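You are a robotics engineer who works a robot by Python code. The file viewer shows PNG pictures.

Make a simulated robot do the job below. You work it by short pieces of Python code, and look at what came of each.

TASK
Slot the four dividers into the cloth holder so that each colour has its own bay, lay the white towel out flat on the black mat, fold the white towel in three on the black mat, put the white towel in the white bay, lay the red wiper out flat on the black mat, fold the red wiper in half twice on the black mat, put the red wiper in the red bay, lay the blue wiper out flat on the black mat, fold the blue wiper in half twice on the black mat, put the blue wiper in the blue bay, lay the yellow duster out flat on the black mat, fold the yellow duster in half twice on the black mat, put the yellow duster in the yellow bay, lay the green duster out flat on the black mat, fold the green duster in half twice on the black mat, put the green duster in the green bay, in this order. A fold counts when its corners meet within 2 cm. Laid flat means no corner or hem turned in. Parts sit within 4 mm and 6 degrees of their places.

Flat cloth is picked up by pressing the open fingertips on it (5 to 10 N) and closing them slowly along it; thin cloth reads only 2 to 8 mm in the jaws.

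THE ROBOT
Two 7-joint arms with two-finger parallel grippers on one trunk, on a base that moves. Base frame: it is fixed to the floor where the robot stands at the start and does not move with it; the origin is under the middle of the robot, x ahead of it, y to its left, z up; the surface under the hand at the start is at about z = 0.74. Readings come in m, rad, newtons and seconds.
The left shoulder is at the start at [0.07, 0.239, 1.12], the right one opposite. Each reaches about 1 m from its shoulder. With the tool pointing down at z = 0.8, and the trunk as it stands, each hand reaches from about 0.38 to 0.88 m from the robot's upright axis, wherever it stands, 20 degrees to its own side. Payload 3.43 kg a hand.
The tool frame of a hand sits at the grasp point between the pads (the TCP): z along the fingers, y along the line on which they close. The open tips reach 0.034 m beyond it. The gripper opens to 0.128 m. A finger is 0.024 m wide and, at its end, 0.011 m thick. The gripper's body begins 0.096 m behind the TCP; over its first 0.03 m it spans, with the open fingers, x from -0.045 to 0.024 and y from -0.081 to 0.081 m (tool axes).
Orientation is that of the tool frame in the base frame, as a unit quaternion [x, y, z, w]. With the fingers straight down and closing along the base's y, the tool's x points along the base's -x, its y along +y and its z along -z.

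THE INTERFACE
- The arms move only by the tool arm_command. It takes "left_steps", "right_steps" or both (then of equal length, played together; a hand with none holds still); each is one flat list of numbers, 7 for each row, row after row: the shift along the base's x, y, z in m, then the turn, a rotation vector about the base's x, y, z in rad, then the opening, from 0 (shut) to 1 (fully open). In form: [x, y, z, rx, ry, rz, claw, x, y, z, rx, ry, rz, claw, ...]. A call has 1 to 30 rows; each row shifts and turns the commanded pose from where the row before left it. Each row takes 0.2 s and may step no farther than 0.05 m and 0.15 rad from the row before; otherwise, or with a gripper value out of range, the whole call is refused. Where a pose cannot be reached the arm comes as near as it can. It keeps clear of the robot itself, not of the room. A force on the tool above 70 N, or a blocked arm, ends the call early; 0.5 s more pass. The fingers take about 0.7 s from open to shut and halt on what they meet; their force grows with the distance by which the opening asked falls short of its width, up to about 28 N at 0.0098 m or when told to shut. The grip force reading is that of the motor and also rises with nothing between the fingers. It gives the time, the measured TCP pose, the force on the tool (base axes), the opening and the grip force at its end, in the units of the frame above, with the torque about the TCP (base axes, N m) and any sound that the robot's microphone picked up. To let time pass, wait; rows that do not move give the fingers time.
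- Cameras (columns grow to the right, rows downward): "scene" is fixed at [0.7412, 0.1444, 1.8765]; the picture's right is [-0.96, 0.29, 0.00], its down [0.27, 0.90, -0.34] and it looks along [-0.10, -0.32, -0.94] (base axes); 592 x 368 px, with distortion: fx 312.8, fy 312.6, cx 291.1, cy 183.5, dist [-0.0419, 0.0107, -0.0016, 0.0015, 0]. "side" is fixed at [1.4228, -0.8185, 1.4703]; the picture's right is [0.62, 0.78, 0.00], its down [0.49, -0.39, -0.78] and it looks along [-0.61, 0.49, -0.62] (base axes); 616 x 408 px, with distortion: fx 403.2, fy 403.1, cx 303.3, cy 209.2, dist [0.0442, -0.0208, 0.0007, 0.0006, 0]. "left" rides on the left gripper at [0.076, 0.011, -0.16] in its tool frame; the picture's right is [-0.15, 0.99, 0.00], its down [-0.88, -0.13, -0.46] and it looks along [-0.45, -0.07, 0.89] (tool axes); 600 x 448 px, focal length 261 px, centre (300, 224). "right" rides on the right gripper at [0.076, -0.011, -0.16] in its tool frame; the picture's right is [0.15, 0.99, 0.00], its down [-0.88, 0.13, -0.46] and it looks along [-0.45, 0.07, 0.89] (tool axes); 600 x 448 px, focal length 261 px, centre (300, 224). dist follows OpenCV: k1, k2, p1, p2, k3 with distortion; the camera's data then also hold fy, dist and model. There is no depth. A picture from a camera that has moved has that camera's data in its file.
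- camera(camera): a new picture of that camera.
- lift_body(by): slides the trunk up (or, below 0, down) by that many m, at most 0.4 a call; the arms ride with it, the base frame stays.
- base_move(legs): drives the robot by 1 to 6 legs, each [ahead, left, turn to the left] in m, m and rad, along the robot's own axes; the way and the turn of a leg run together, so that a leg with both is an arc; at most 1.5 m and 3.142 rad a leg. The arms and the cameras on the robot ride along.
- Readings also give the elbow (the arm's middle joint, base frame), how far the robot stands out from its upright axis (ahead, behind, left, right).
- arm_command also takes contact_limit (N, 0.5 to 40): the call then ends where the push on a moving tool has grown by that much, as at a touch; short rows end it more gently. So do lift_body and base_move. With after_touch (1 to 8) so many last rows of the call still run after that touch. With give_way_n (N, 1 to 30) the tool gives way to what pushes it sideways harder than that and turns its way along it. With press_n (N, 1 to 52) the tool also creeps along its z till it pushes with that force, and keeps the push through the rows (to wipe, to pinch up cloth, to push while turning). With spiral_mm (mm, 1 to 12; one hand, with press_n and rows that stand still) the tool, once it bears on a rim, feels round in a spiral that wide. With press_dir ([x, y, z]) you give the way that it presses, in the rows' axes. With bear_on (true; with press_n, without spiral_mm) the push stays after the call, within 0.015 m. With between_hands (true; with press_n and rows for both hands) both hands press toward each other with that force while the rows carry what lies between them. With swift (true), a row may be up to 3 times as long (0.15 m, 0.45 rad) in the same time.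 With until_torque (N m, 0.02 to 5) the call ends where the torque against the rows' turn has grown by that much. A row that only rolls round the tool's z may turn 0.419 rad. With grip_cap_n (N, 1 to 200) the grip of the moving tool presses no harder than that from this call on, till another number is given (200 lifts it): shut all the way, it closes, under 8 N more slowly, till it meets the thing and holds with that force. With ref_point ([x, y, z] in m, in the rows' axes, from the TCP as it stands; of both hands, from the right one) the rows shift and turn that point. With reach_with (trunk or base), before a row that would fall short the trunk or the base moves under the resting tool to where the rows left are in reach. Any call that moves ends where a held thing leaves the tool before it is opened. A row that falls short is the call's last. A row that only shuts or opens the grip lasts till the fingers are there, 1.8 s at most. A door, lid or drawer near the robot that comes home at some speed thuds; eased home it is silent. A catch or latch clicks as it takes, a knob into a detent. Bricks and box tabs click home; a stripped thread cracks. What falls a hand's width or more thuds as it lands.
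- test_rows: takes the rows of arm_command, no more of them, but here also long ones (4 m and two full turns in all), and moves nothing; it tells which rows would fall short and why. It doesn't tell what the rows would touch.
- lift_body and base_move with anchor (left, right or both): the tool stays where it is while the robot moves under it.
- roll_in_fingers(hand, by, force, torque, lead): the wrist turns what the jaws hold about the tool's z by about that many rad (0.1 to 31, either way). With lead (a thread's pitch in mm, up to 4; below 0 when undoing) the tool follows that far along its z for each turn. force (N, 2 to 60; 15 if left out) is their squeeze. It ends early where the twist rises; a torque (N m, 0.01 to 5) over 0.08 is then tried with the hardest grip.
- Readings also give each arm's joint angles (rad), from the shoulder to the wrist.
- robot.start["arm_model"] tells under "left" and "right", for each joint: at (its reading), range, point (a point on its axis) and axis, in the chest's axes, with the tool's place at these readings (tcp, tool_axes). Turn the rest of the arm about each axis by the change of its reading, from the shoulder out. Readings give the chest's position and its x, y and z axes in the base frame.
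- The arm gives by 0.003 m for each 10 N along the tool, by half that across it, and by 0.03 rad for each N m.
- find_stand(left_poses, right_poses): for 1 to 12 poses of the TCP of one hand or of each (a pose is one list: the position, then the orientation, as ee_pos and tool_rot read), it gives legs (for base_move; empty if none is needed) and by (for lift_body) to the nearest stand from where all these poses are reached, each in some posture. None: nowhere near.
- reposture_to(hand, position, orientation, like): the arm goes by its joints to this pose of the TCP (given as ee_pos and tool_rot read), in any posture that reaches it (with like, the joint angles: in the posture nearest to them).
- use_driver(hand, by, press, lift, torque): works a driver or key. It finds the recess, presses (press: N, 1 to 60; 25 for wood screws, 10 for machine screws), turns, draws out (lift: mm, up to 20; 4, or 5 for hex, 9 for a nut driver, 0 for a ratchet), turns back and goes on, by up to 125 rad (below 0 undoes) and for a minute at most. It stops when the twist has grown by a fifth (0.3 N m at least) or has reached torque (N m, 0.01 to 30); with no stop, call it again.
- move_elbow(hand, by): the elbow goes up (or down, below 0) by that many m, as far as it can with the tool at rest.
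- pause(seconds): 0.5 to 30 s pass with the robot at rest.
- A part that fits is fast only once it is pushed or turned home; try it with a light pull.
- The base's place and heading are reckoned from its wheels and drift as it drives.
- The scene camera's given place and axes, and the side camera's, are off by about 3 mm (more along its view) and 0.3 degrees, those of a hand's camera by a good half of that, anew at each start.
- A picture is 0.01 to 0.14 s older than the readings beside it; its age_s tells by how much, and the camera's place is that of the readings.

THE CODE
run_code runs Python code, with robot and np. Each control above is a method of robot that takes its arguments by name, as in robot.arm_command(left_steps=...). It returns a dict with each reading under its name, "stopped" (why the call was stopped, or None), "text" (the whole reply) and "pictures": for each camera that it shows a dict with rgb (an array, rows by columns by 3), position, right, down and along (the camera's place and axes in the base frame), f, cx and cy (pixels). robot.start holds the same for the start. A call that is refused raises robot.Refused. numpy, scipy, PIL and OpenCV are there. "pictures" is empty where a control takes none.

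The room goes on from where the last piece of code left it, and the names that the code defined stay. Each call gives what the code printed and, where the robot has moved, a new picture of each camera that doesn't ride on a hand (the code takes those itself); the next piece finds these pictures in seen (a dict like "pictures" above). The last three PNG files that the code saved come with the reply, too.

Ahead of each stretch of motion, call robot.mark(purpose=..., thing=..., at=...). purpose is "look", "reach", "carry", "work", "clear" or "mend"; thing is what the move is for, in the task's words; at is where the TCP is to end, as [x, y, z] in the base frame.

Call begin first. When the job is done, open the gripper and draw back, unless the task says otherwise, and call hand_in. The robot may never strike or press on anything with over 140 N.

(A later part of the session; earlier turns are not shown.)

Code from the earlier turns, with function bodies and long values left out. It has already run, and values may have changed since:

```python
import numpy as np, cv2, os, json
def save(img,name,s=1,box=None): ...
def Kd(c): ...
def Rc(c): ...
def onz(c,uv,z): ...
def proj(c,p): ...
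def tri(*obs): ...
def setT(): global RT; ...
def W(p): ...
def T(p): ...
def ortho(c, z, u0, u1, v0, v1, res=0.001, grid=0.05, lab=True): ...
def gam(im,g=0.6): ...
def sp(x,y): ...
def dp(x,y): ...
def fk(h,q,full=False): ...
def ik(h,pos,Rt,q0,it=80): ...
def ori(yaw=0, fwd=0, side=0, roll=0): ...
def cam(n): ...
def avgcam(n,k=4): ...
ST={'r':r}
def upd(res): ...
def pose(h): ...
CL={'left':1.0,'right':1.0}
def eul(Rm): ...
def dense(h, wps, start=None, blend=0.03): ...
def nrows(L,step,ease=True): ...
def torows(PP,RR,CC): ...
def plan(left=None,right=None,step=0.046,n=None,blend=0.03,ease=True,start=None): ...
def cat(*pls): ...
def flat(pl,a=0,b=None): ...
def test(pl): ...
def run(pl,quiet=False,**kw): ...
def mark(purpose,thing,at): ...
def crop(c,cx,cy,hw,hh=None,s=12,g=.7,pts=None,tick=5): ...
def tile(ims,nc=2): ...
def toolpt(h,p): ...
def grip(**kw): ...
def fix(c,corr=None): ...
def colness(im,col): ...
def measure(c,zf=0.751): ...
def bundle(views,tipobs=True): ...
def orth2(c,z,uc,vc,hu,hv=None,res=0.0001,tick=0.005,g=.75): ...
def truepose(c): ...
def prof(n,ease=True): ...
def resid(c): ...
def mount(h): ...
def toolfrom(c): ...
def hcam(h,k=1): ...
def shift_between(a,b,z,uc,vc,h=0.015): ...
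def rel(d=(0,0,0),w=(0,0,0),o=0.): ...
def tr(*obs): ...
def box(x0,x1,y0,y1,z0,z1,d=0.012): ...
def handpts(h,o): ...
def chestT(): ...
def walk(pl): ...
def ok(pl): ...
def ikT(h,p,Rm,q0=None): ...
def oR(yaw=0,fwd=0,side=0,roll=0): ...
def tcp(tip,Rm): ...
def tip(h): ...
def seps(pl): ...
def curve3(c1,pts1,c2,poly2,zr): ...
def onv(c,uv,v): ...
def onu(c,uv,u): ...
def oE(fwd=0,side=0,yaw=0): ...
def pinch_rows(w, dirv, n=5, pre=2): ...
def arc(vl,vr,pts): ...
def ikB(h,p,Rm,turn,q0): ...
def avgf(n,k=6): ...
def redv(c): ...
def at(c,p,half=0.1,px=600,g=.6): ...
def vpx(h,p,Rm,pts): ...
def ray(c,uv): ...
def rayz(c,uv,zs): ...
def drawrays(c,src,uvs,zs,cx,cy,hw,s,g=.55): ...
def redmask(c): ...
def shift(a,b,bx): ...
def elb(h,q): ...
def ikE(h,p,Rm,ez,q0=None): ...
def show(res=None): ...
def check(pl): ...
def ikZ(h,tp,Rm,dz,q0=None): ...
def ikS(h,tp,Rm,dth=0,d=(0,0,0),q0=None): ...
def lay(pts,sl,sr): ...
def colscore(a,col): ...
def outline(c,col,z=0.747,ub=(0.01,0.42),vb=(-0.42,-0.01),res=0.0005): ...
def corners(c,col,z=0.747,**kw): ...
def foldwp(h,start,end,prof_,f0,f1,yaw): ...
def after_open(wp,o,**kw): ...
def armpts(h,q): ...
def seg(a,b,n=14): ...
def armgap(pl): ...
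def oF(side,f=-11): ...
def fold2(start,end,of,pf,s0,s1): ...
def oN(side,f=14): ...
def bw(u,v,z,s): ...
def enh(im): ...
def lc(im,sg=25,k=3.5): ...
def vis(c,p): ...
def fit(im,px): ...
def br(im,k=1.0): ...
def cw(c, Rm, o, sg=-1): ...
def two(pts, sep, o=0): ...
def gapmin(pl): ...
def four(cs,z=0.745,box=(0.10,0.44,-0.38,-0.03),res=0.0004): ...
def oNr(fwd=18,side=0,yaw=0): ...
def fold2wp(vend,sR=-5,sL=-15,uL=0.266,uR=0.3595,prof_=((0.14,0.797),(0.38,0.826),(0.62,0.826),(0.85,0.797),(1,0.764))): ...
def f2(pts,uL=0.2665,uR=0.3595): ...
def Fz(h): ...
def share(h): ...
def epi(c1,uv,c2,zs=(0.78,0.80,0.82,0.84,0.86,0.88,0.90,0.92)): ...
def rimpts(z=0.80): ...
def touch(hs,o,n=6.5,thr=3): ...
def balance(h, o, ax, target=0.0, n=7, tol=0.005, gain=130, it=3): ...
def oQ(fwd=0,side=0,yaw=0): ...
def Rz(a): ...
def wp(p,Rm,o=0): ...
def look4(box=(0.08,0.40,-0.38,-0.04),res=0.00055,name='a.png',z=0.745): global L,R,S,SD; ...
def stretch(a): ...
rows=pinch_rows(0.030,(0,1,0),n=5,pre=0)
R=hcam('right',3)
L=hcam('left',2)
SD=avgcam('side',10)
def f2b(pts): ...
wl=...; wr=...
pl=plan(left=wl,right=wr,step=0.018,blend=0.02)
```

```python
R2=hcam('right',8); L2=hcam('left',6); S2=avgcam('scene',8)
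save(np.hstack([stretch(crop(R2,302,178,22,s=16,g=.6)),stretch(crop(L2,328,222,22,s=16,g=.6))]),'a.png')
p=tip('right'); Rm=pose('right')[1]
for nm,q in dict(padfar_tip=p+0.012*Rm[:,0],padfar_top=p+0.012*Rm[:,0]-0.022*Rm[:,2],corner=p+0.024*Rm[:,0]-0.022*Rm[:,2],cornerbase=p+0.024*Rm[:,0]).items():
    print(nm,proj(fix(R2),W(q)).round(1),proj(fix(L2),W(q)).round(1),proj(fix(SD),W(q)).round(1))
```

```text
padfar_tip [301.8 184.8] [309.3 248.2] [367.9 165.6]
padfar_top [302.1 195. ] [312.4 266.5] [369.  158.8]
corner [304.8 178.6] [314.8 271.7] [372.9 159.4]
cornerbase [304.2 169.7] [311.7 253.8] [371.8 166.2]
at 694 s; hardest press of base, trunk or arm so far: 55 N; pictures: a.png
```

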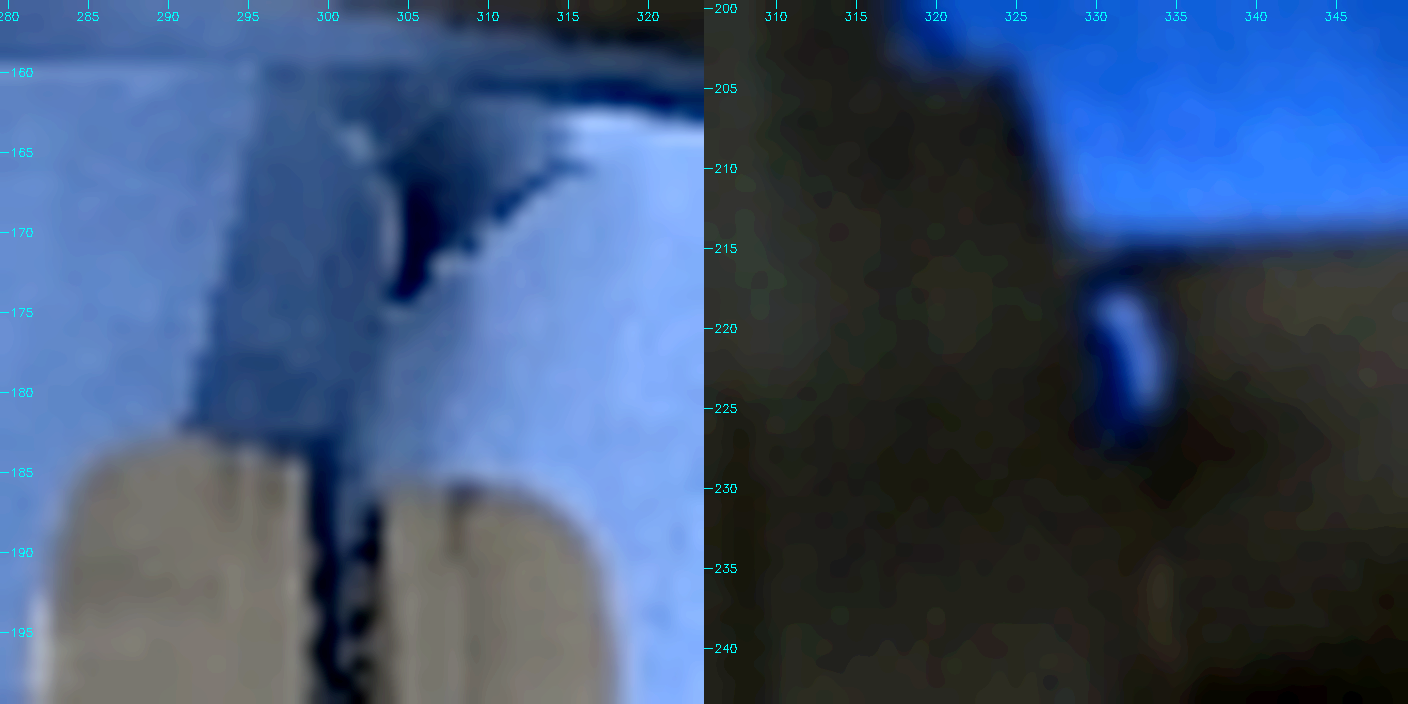

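```python
wl,wr=f2b([(0.244,-0.150,0.791,-17,0.3155,-0.160,0.787,-19),(0.245,-0.120,0.774,-20,0.316,-0.129,0.771,-22)])
pl=plan(left=wl,right=wr,step=0.014,blend=0.02)
print(ok(pl),armgap(pl))
```

```text
hands apart (0.027, 8) max u {'left': 0.258, 'right': 0.416} body z {'left': 0.845, 'right': 0.86} finger z {'left': 0.764, 'right': 0.765}
 | left elbow z>=1.12 margin (0.23, 4) q [ 1.65  0.78 -2.02  2.28  0.83 -0.91  1.7 ] | right elbow z>=1.07 margin (0.12, 2) q [ 1.5  -0.28 -1.73  0.91 -1.69  1.77  1.18]
rows 8 | every row is in reach
True [0.141 0.141 0.141 0.141 0.141 0.14  0.14  0.139 0.139]
at 694 s; hardest press of base, trunk or arm so far: 55 N; pictures: scene, side
```

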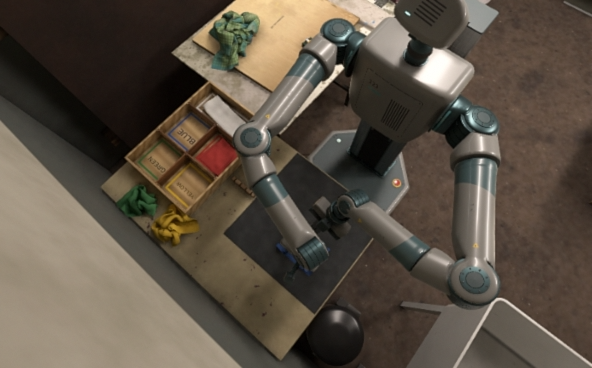

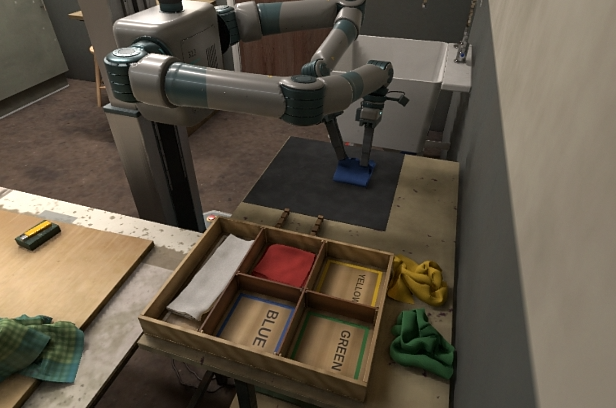

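```python
wl,wr=f2b([(0.244,-0.150,0.791,-14,0.3155,-0.160,0.787,-16),(0.245,-0.120,0.774,-14,0.316,-0.129,0.771,-15)])
pl=plan(left=wl,right=wr,step=0.014,blend=0.02)
print(ok(pl),armgap(pl))
mark('work','blue wiper',wr[-1][0])
run(pl)
look4(box=(0.17,0.39,-0.28,-0.04),res=0.0004,name='b.png')
save(np.hstack([crop(R,310,180,88,s=4),crop(L,280,180,88,s=4)]),'a.png')
save(at(SD,(0.28,-0.16,0.76),0.10,900),'c.png')
print(tip('left'),tip('right'))
```

```text
hands apart (0.032, 0) max u {'left': 0.257, 'right': 0.416} body z {'left': 0.856, 'right': 0.875} finger z {'left': 0.765, 'right': 0.767}
 | left elbow z>=1.13 margin (0.23, 4) q [ 1.67  0.71 -2.02  2.29  0.85 -1.04  1.77] | right elbow z>=1.07 margin (0.21, 2) q [ 1.49 -0.19 -1.67  1.04 -1.68  1.7   1.23]
rows 7 | every row is in reach
True [0.141 0.141 0.141 0.142 0.142 0.142 0.142 0.141]
t 696.3 stopped None
left [ 0.2298 -0.1114  0.8023] ZYX [  0.24 -26.23 -14.07] F [-0.7 -0.2  0. ] M [0.04 0.03 0.02] open 0.0011 gf 27.5 q [ 1.67  0.71 -2.02  2.3   0.83 -1.06  1.78]
right [ 0.3176 -0.12    0.8041] ZYX [-179.97    0.02   15.13] F [-0.3  0.1  0.1] M [ 0.01  0.   -0.01] open 0.0024 gf 28.1 q [ 1.5  -0.18 -1.67  1.06 -1.68  1.7   1.24]
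  >> left joints allow a turn about the tool's z of: [5.236, -2.269]
  >> right joints allow a turn about the tool's z of: [1.745, -4.189]
  >> hardest press of base, trunk or arm so far: 55 N
  >> stops so far: 1
elbows [0.106 0.26  1.128] [ 0.173 -0.363  1.074]
[ 0.2444 -0.1196  0.7727] [ 0.3176 -0.1289  0.7713]
at 696 s; hardest press of base, trunk or arm so far: 55 N; pictures: scene, side, b.png, a.png, c.png
```

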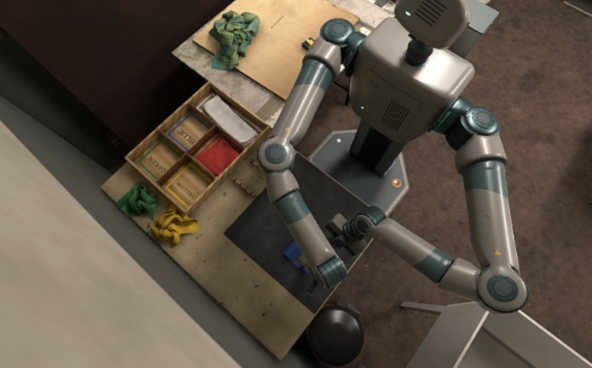

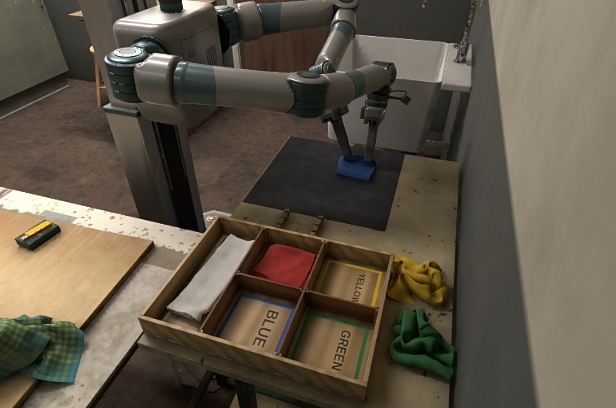

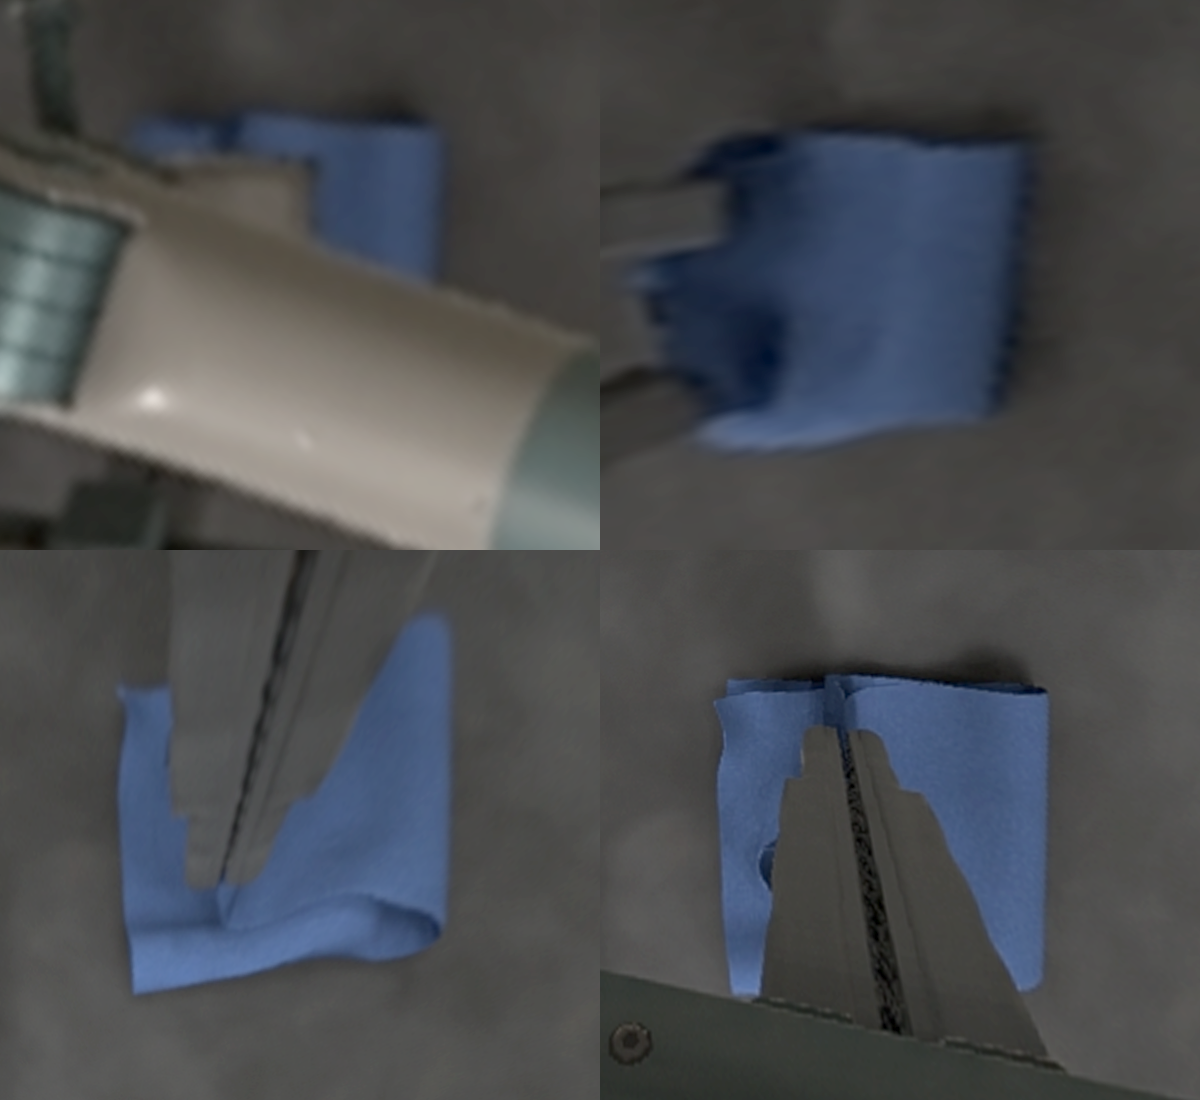

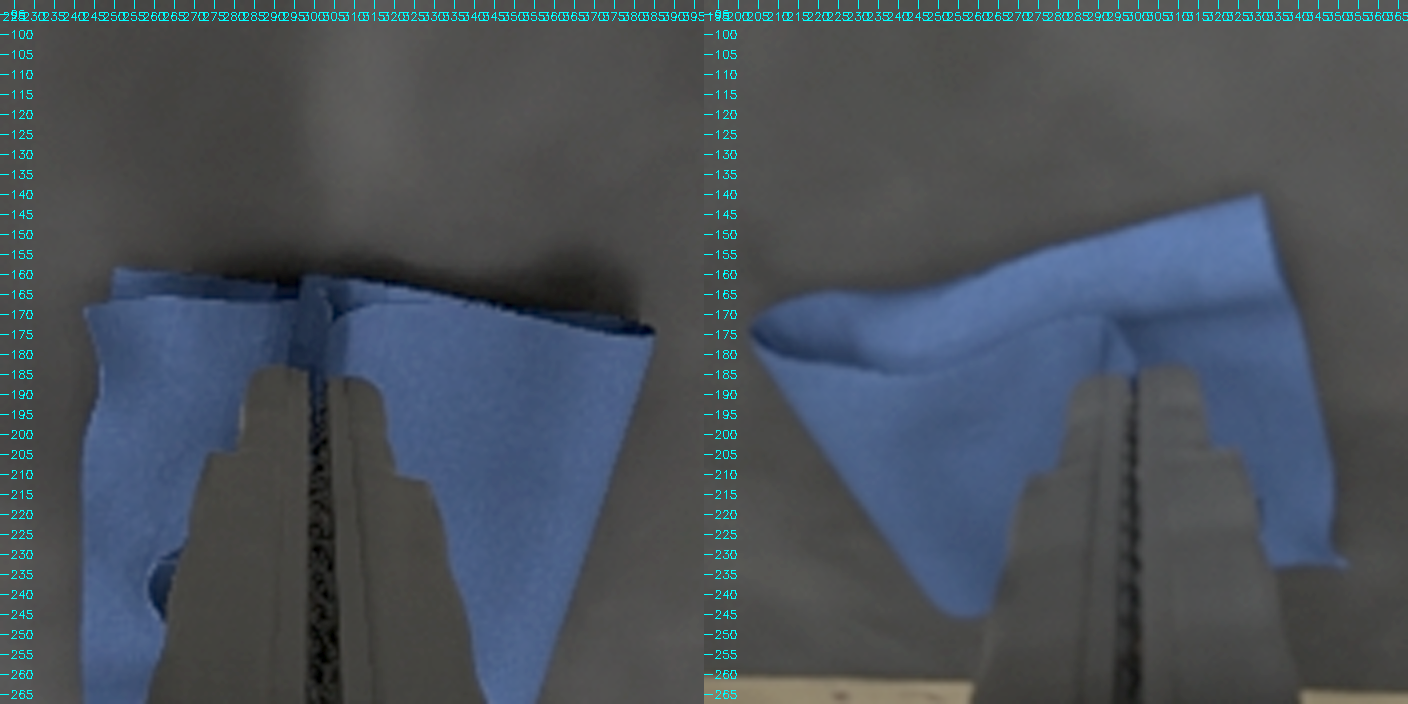

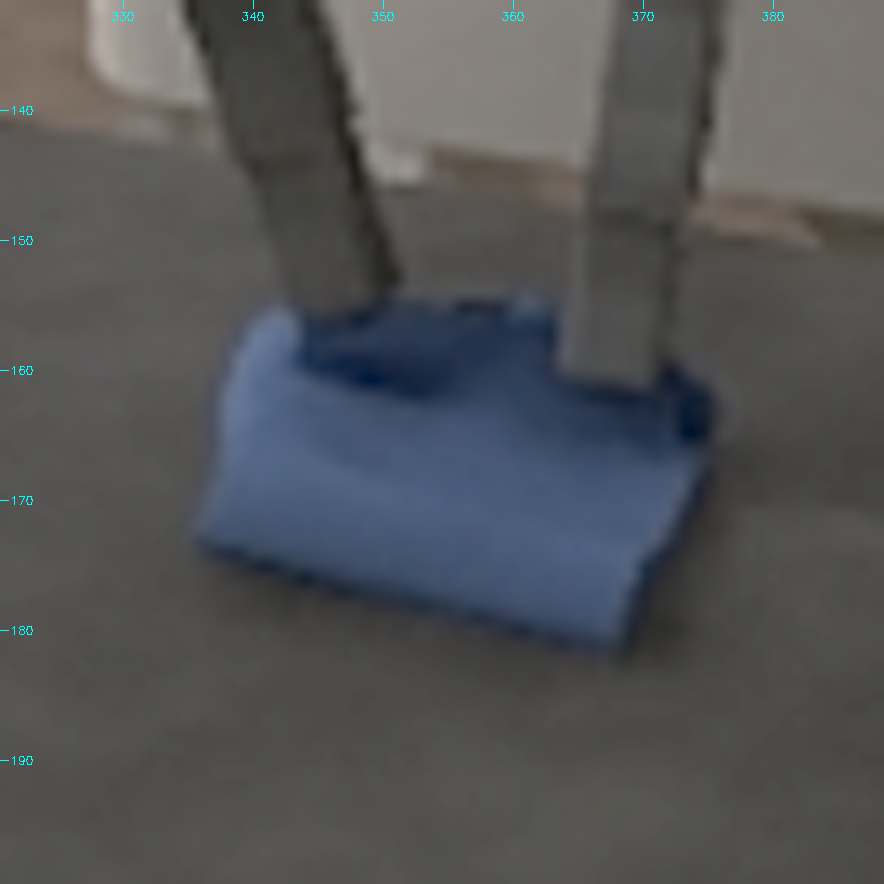

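```python
wl,wr=f2b([(0.243,-0.105,0.766,-14,0.3155,-0.1155,0.763,-15)])
p0=plan(left=wl,right=wr,n=3)
op={'left':[rel((0,0.003,0.001),o=0.010),rel((0,0.004,0.002),o=0.018)],'right':[rel((0,0.004,0.002),o=0.012),rel((0,0.006,0.003),o=0.024)]}
CLs=dict(CL); CL['left']=0.018/0.128; CL['right']=0.024/0.128
sl=(wl[-1][0]+[0,0.007,0.003],wl[-1][1]); sr=(wr[-1][0]+[0,0.010,0.005],wr[-1][1])
wl2=[wp((0.237,-0.088,0.785),oNr(26,-12),0.018),wp((0.215,-0.06,0.815),oNr(24,-5),0.018)]
wr2=[wp((0.3155,-0.097,0.787),oR(0,0,-12),0.024),wp((0.310,-0.11,0.808),oR(0,0,-2),0.030)]
p2=plan(left=wl2,right=wr2,step=0.02,start={'left':sl,'right':sr})
CL.update(CLs)
p1=cat(op,{'left':[rel(o=0.018)],'right':[rel(o=0.024)]},p2)
print(ok(cat(p0,p1)),armgap(cat(p0,p1)).min())
mark('work','blue wiper',wr[-1][0]); run(p0,quiet=True)
mark('clear','blue wiper',wr2[-1][0]); run(p1)
look4(box=(0.17,0.39,-0.28,-0.04),res=0.0004,name='b.png')
save(np.hstack([crop(R,290,170,88,s=4),crop(L,260,190,88,s=4)]),'a.png')
save(at(SD,(0.28,-0.16,0.76),0.10,900),'c.png')
```

```text
hands apart (0.034, 6) max u {'left': 0.257, 'right': 0.418} body z {'left': 0.848, 'right': 0.867} finger z {'left': 0.757, 'right': 0.759}
 | right elbow z>=1.07 margin (0.15, 2) q [ 1.51 -0.06 -1.56  1.22 -1.64  1.6   1.28] | left elbow z>=1.12 margin (0.12, 4) q [ 1.82  0.77 -2.04  2.39  1.02 -1.2   1.75]
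rows 11 | every row is in reach
True 0.143
t 699.7 stopped None
left [ 0.2026 -0.0574  0.8462] ZYX [ -0.44 -23.88  -4.84] F [-1.2 -0.  -0.1] M [-0.03 -0.03 -0.01] open 0.0176 gf 0.0 q [ 1.83  0.77 -2.04  2.41  1.03 -1.2   1.75]
right [ 0.3078 -0.1093  0.8408] ZYX [-179.93    0.05    1.81] F [-0.6  0.5  0.4] M [ 0.04 -0.01 -0.01] open 0.0305 gf 0.0 q [ 1.52 -0.06 -1.56  1.25 -1.64  1.6   1.3 ]
  >> left joints allow a turn about the tool's z of: [5.061, -1.396]
  >> right joints allow a turn about the tool's z of: [1.745, -4.189]
  >> hardest press of base, trunk or arm so far: 55 N
  >> stops so far: 1
elbows [0.082 0.28  1.175] [ 0.184 -0.419  1.081]
at 700 s; hardest press of base, trunk or arm so far: 55 N; pictures: scene, side, b.png, a.png, c.png
```

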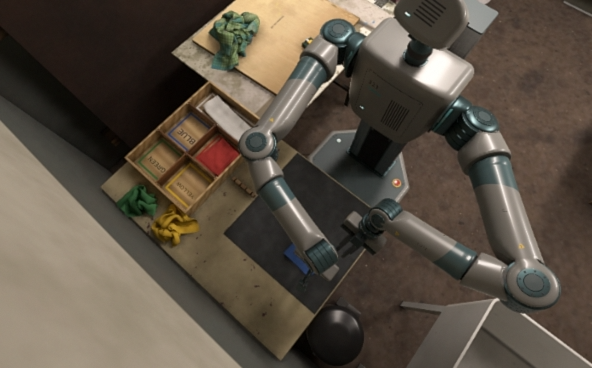

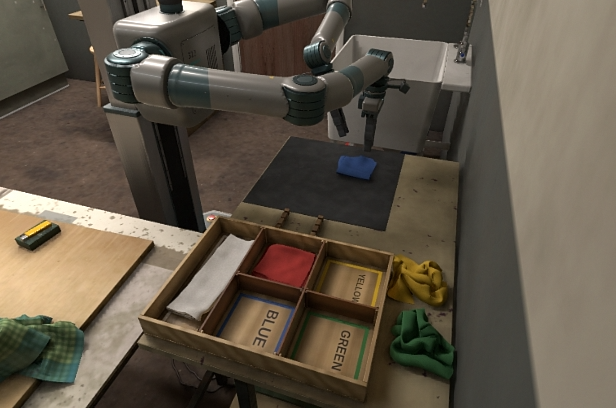

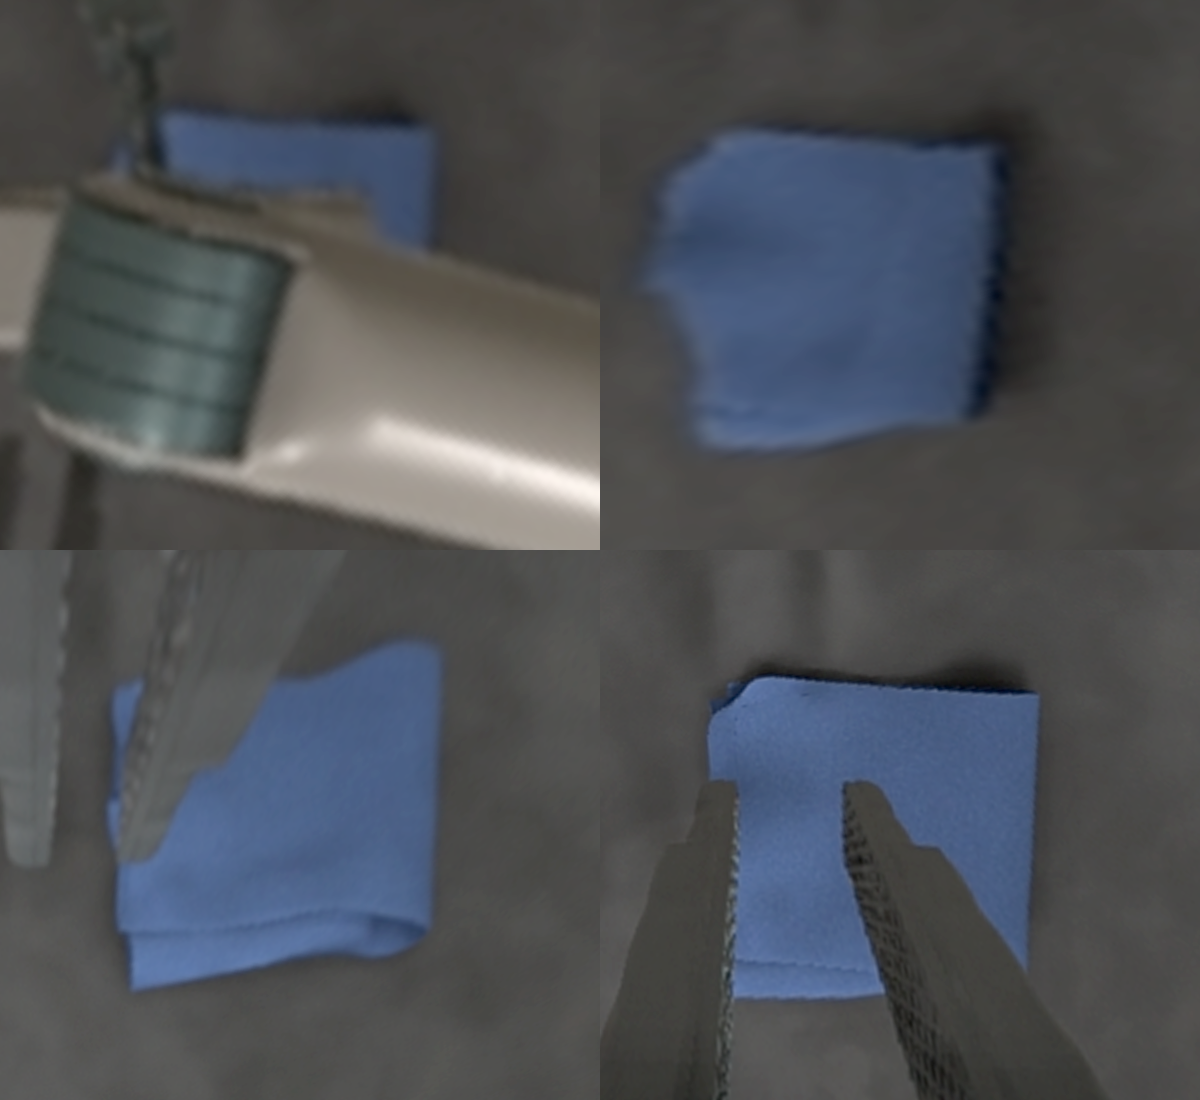

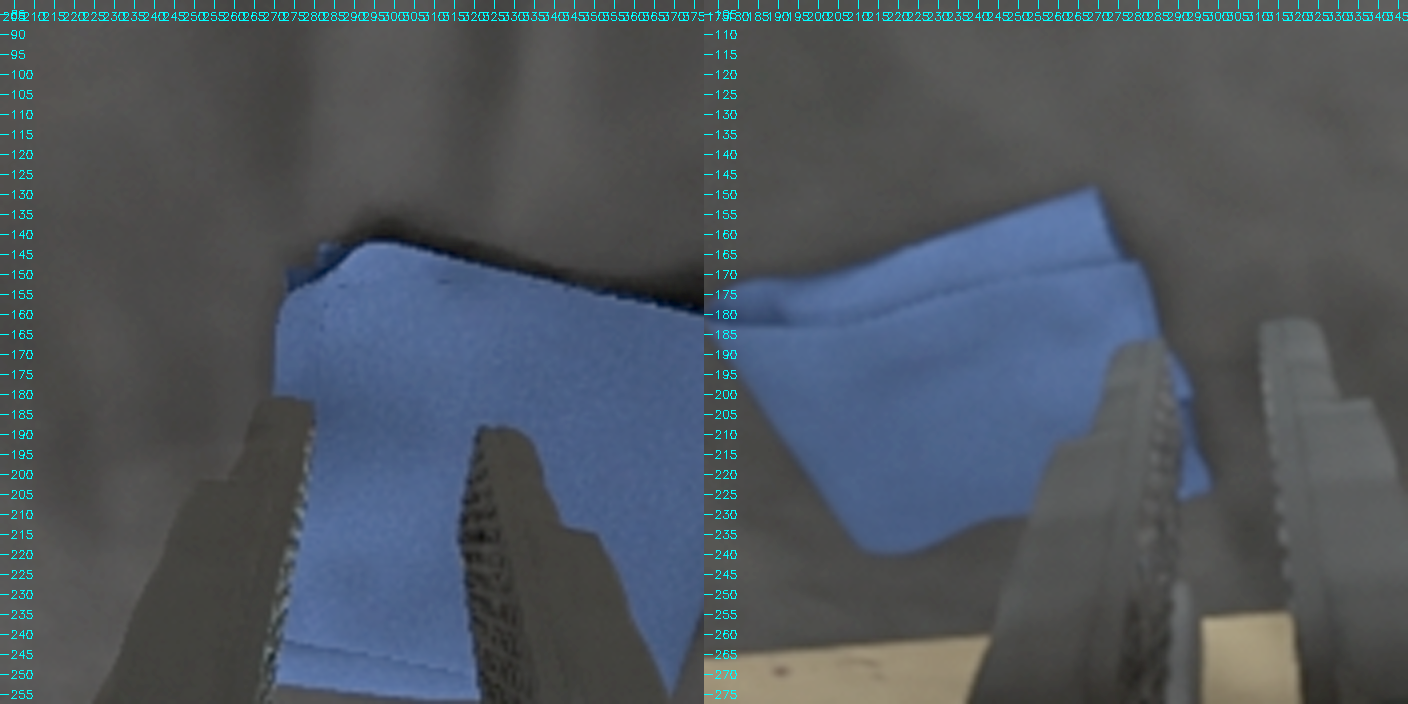

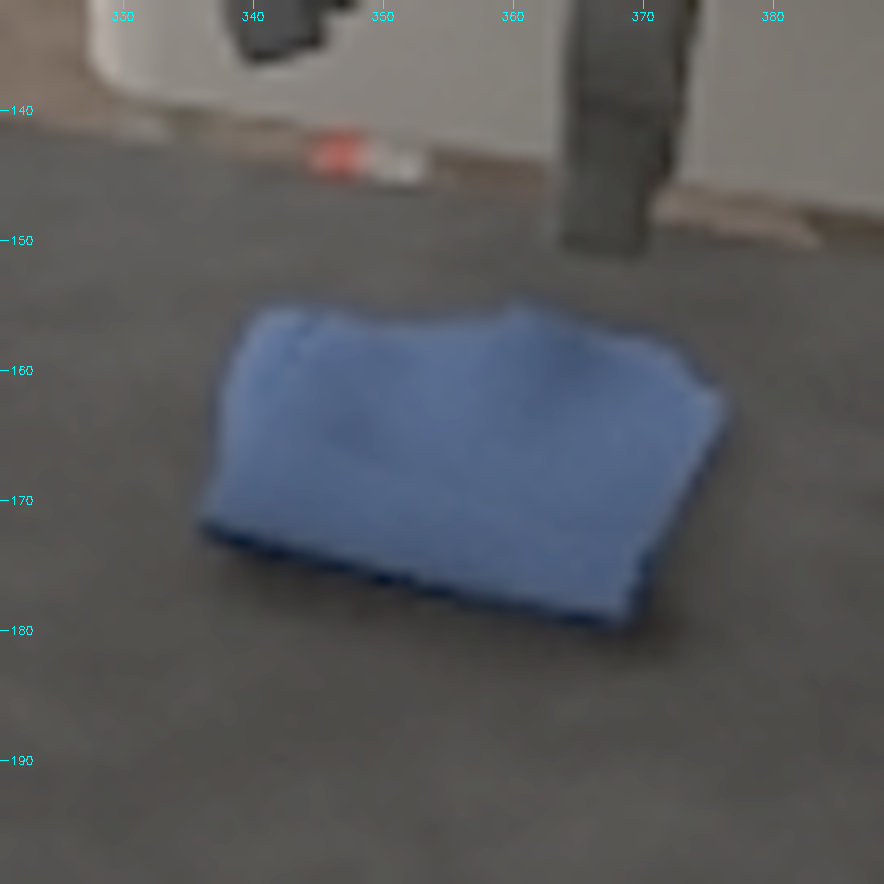

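```python
R2=hcam('right',10); L2=hcam('left',6); S2=avgcam('scene',8); SD2=avgcam('side',12)
save(np.hstack([stretch(crop(R2,286,152,22,s=16,g=.6)),stretch(crop(L2,290,218,22,s=16,g=.6))]),'a.png')
save(np.hstack([stretch(crop(SD2,371,161,11,s=32,g=.6)),cv2.resize(stretch(at(S2,(0.33,-0.10,0.75),0.04,700)),(704,704))]),'b.png')
```

```text
at 700 s; hardest press of base, trunk or arm so far: 55 N; pictures: a.png, b.png
```

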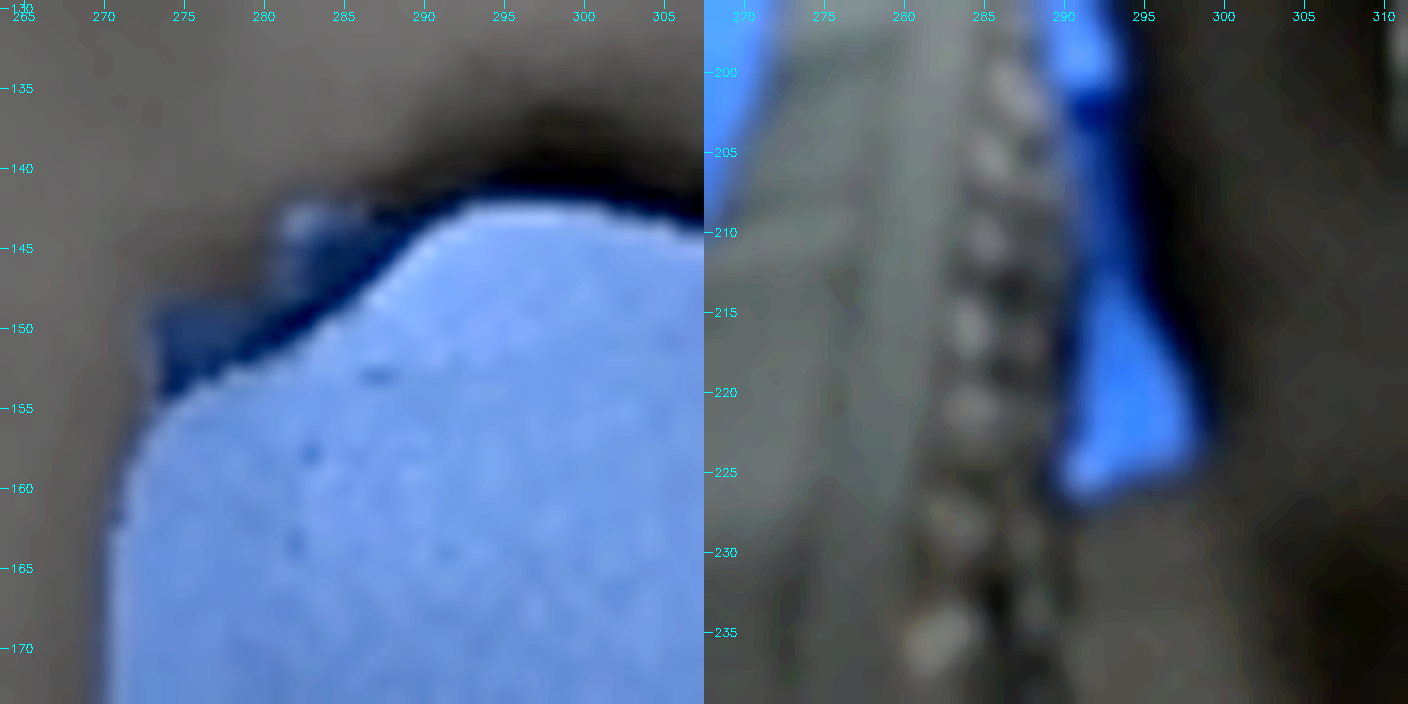

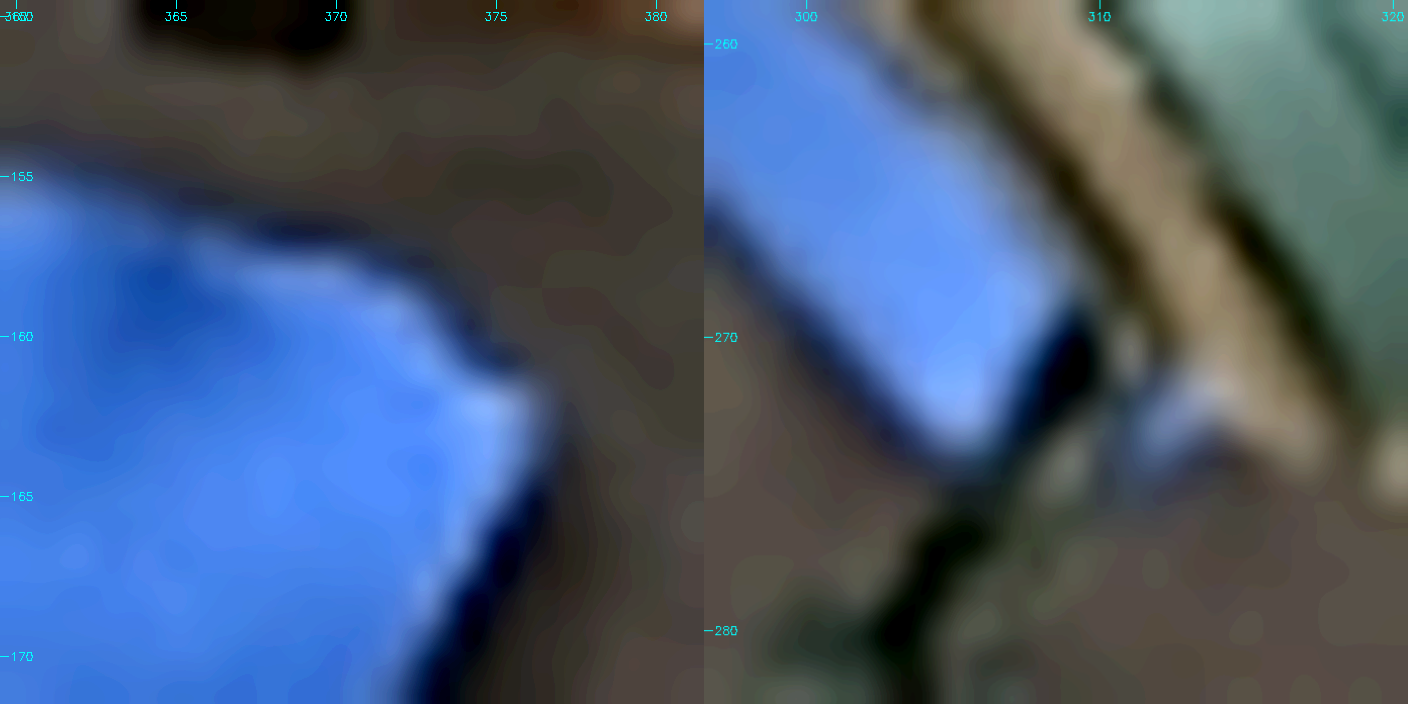

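```python
for nm,uv,z in (('FL',(280.7,142),0.744),('A',(272.7,148.5),0.750),('FR',(283,153),0.757),('Btip',(284.5,152.5),0.754),('Bcut1',(293,142),0.756),('Bcut2',(272,157),0.756)):
    print(nm,T(onz(fix(R2),uv,z)).round(4))
save(np.hstack([ortho(fix(c),0.752,0.19,0.36,-0.24,-0.06,0.0003,0.02) for c in (R2,L2,SD2)]),'a.png')
save(np.hstack([crop(R2,350,200,60,s=6),crop(L2,200,195,60,s=6)]),'b.png')
```

```text
FL [ 0.3369 -0.0902  0.744 ]
A [ 0.3311 -0.0835  0.75  ]
FR [ 0.3298 -0.0936  0.757 ]
Btip [ 0.3298 -0.0949  0.754 ]
Bcut1 [ 0.3407 -0.1014  0.756 ]
Bcut2 [ 0.3245 -0.0839  0.756 ]
at 700 s; hardest press of base, trunk or arm so far: 55 N; pictures: a.png, b.png
```

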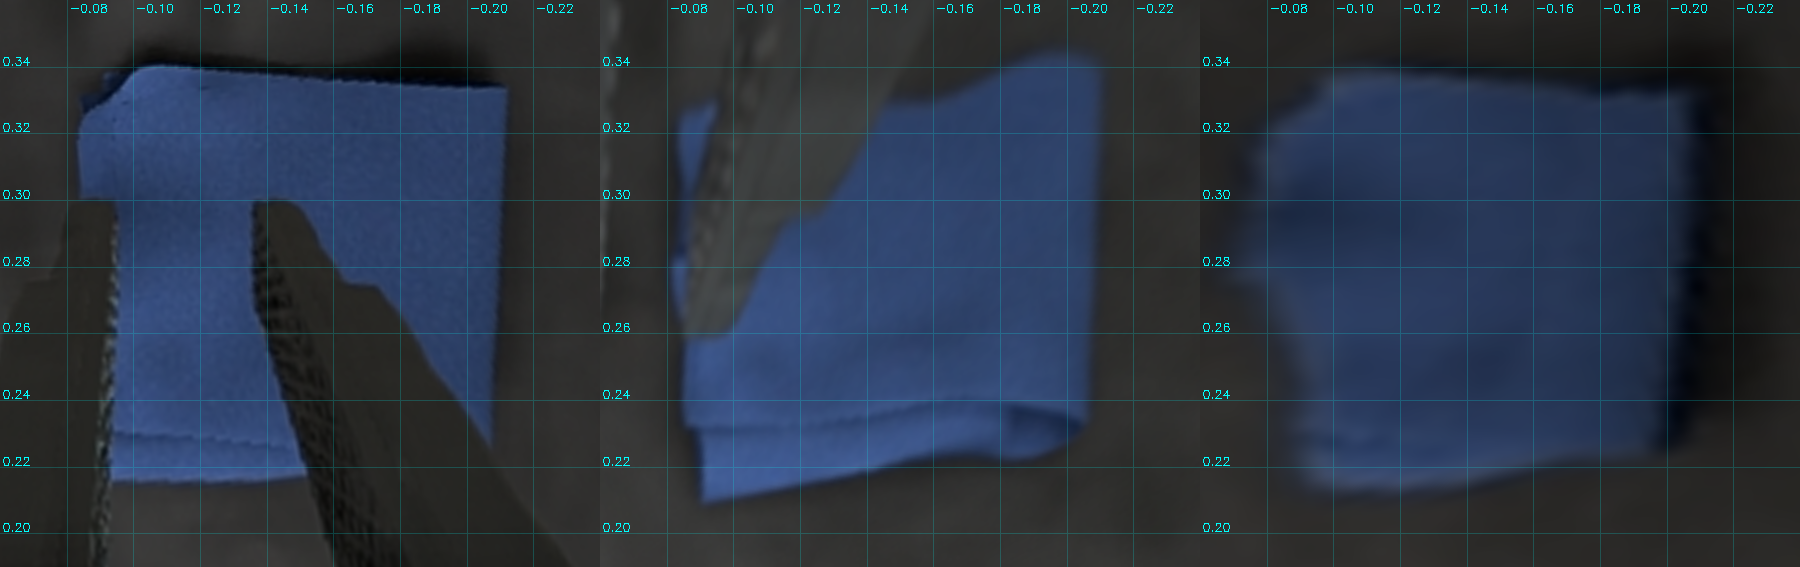

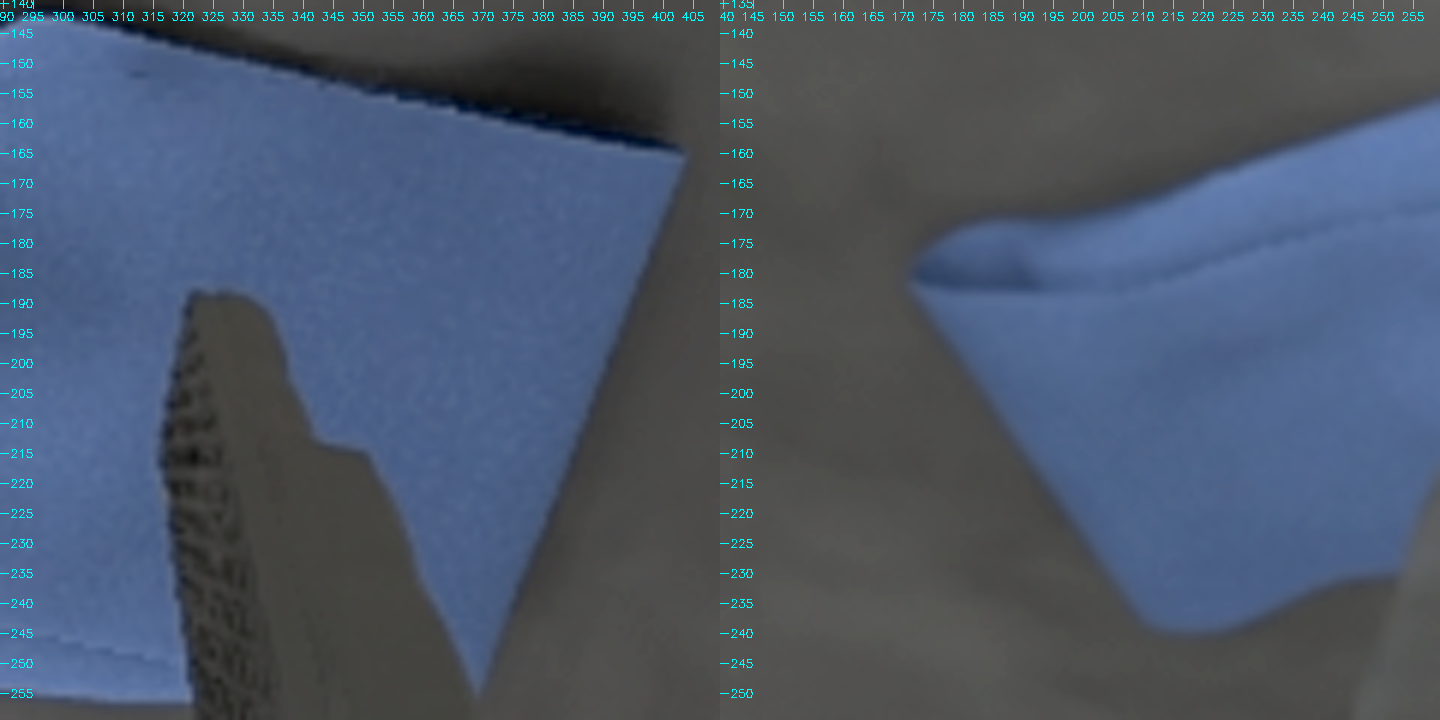

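```python
Rl=oNr(30,4); Rr=oR(0,0,2.5)
wl=[wp((0.222,-0.17,0.805),Rl,0.030),wp((0.235,-0.196,0.780),Rl,0.030),wp((0.2395,-0.197,0.760),Rl,0.030)]
wr=[wp((0.296,-0.18,0.795),Rr,0.034),wp((0.293,-0.1975,0.775),Rr,0.034),wp((0.293,-0.1975,0.753),Rr,0.034)]
pl=plan(left=wl,right=wr,step=0.03,blend=0.02)
print(len(pl['left']),ok(pl),gapmin(pl),armgap(pl))
```

```text
hands apart (0.03, 8) max u {'left': 0.251, 'right': 0.408} body z {'left': 0.852, 'right': 0.879} finger z {'left': 0.752, 'right': 0.752}
 | left elbow z>=1.13 margin (0.13, 4) q [ 1.68  0.25 -2.03  2.16  0.95 -1.44  2.08] | right elbow z>=1.04 margin (0.34, 2) q [ 1.42  0.2  -1.57  1.52 -1.71  1.49  1.32]
rows 8 | every row is in reach
8 True 0.030224460952198877 [0.168 0.166 0.163 0.16  0.158 0.154 0.144 0.138 0.136]
at 700 s; hardest press of base, trunk or arm so far: 55 N; pictures: scene, side
```

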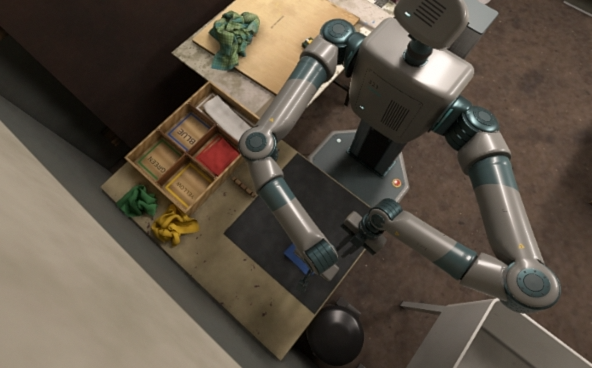

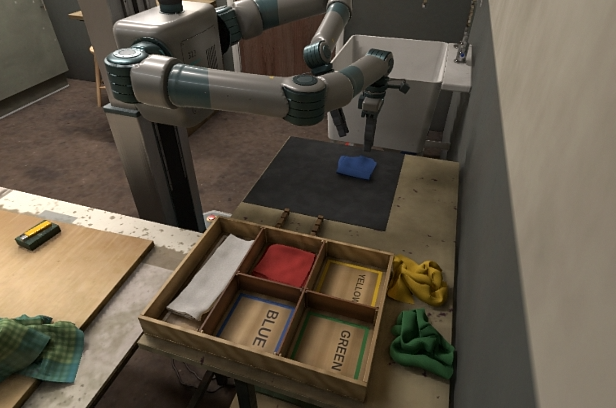

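```python
wl=[wp((0.222,-0.17,0.805),Rl,0.030),wp((0.234,-0.194,0.785),Rl,0.030),wp((0.238,-0.197,0.772),Rl,0.030)]
pl=plan(left=wl,right=wr,step=0.03,blend=0.02)
mark('reach','blue wiper',wr[-1][0])
run(pl,quiet=True)
touch(['right'],0.034,n=4.5,thr=2.5)
look4(box=(0.19,0.37,-0.25,-0.06),res=0.0003,name='b.png')
save(np.hstack([crop(R,270,180,88,s=4),crop(L,310,190,88,s=4)]),'a.png')
save(at(SD,(0.28,-0.18,0.755),0.08,900),'c.png')
```

```text
right {'F': array([-0.6,  0. ,  5. ]), 'du': np.float64(-0.0083), 'dv': np.float64(0.0159)} [ 0.2936 -0.1963  0.7436]
at 705 s; hardest press of base, trunk or arm so far: 55 N; pictures: scene, side, b.png, a.png, c.png
```

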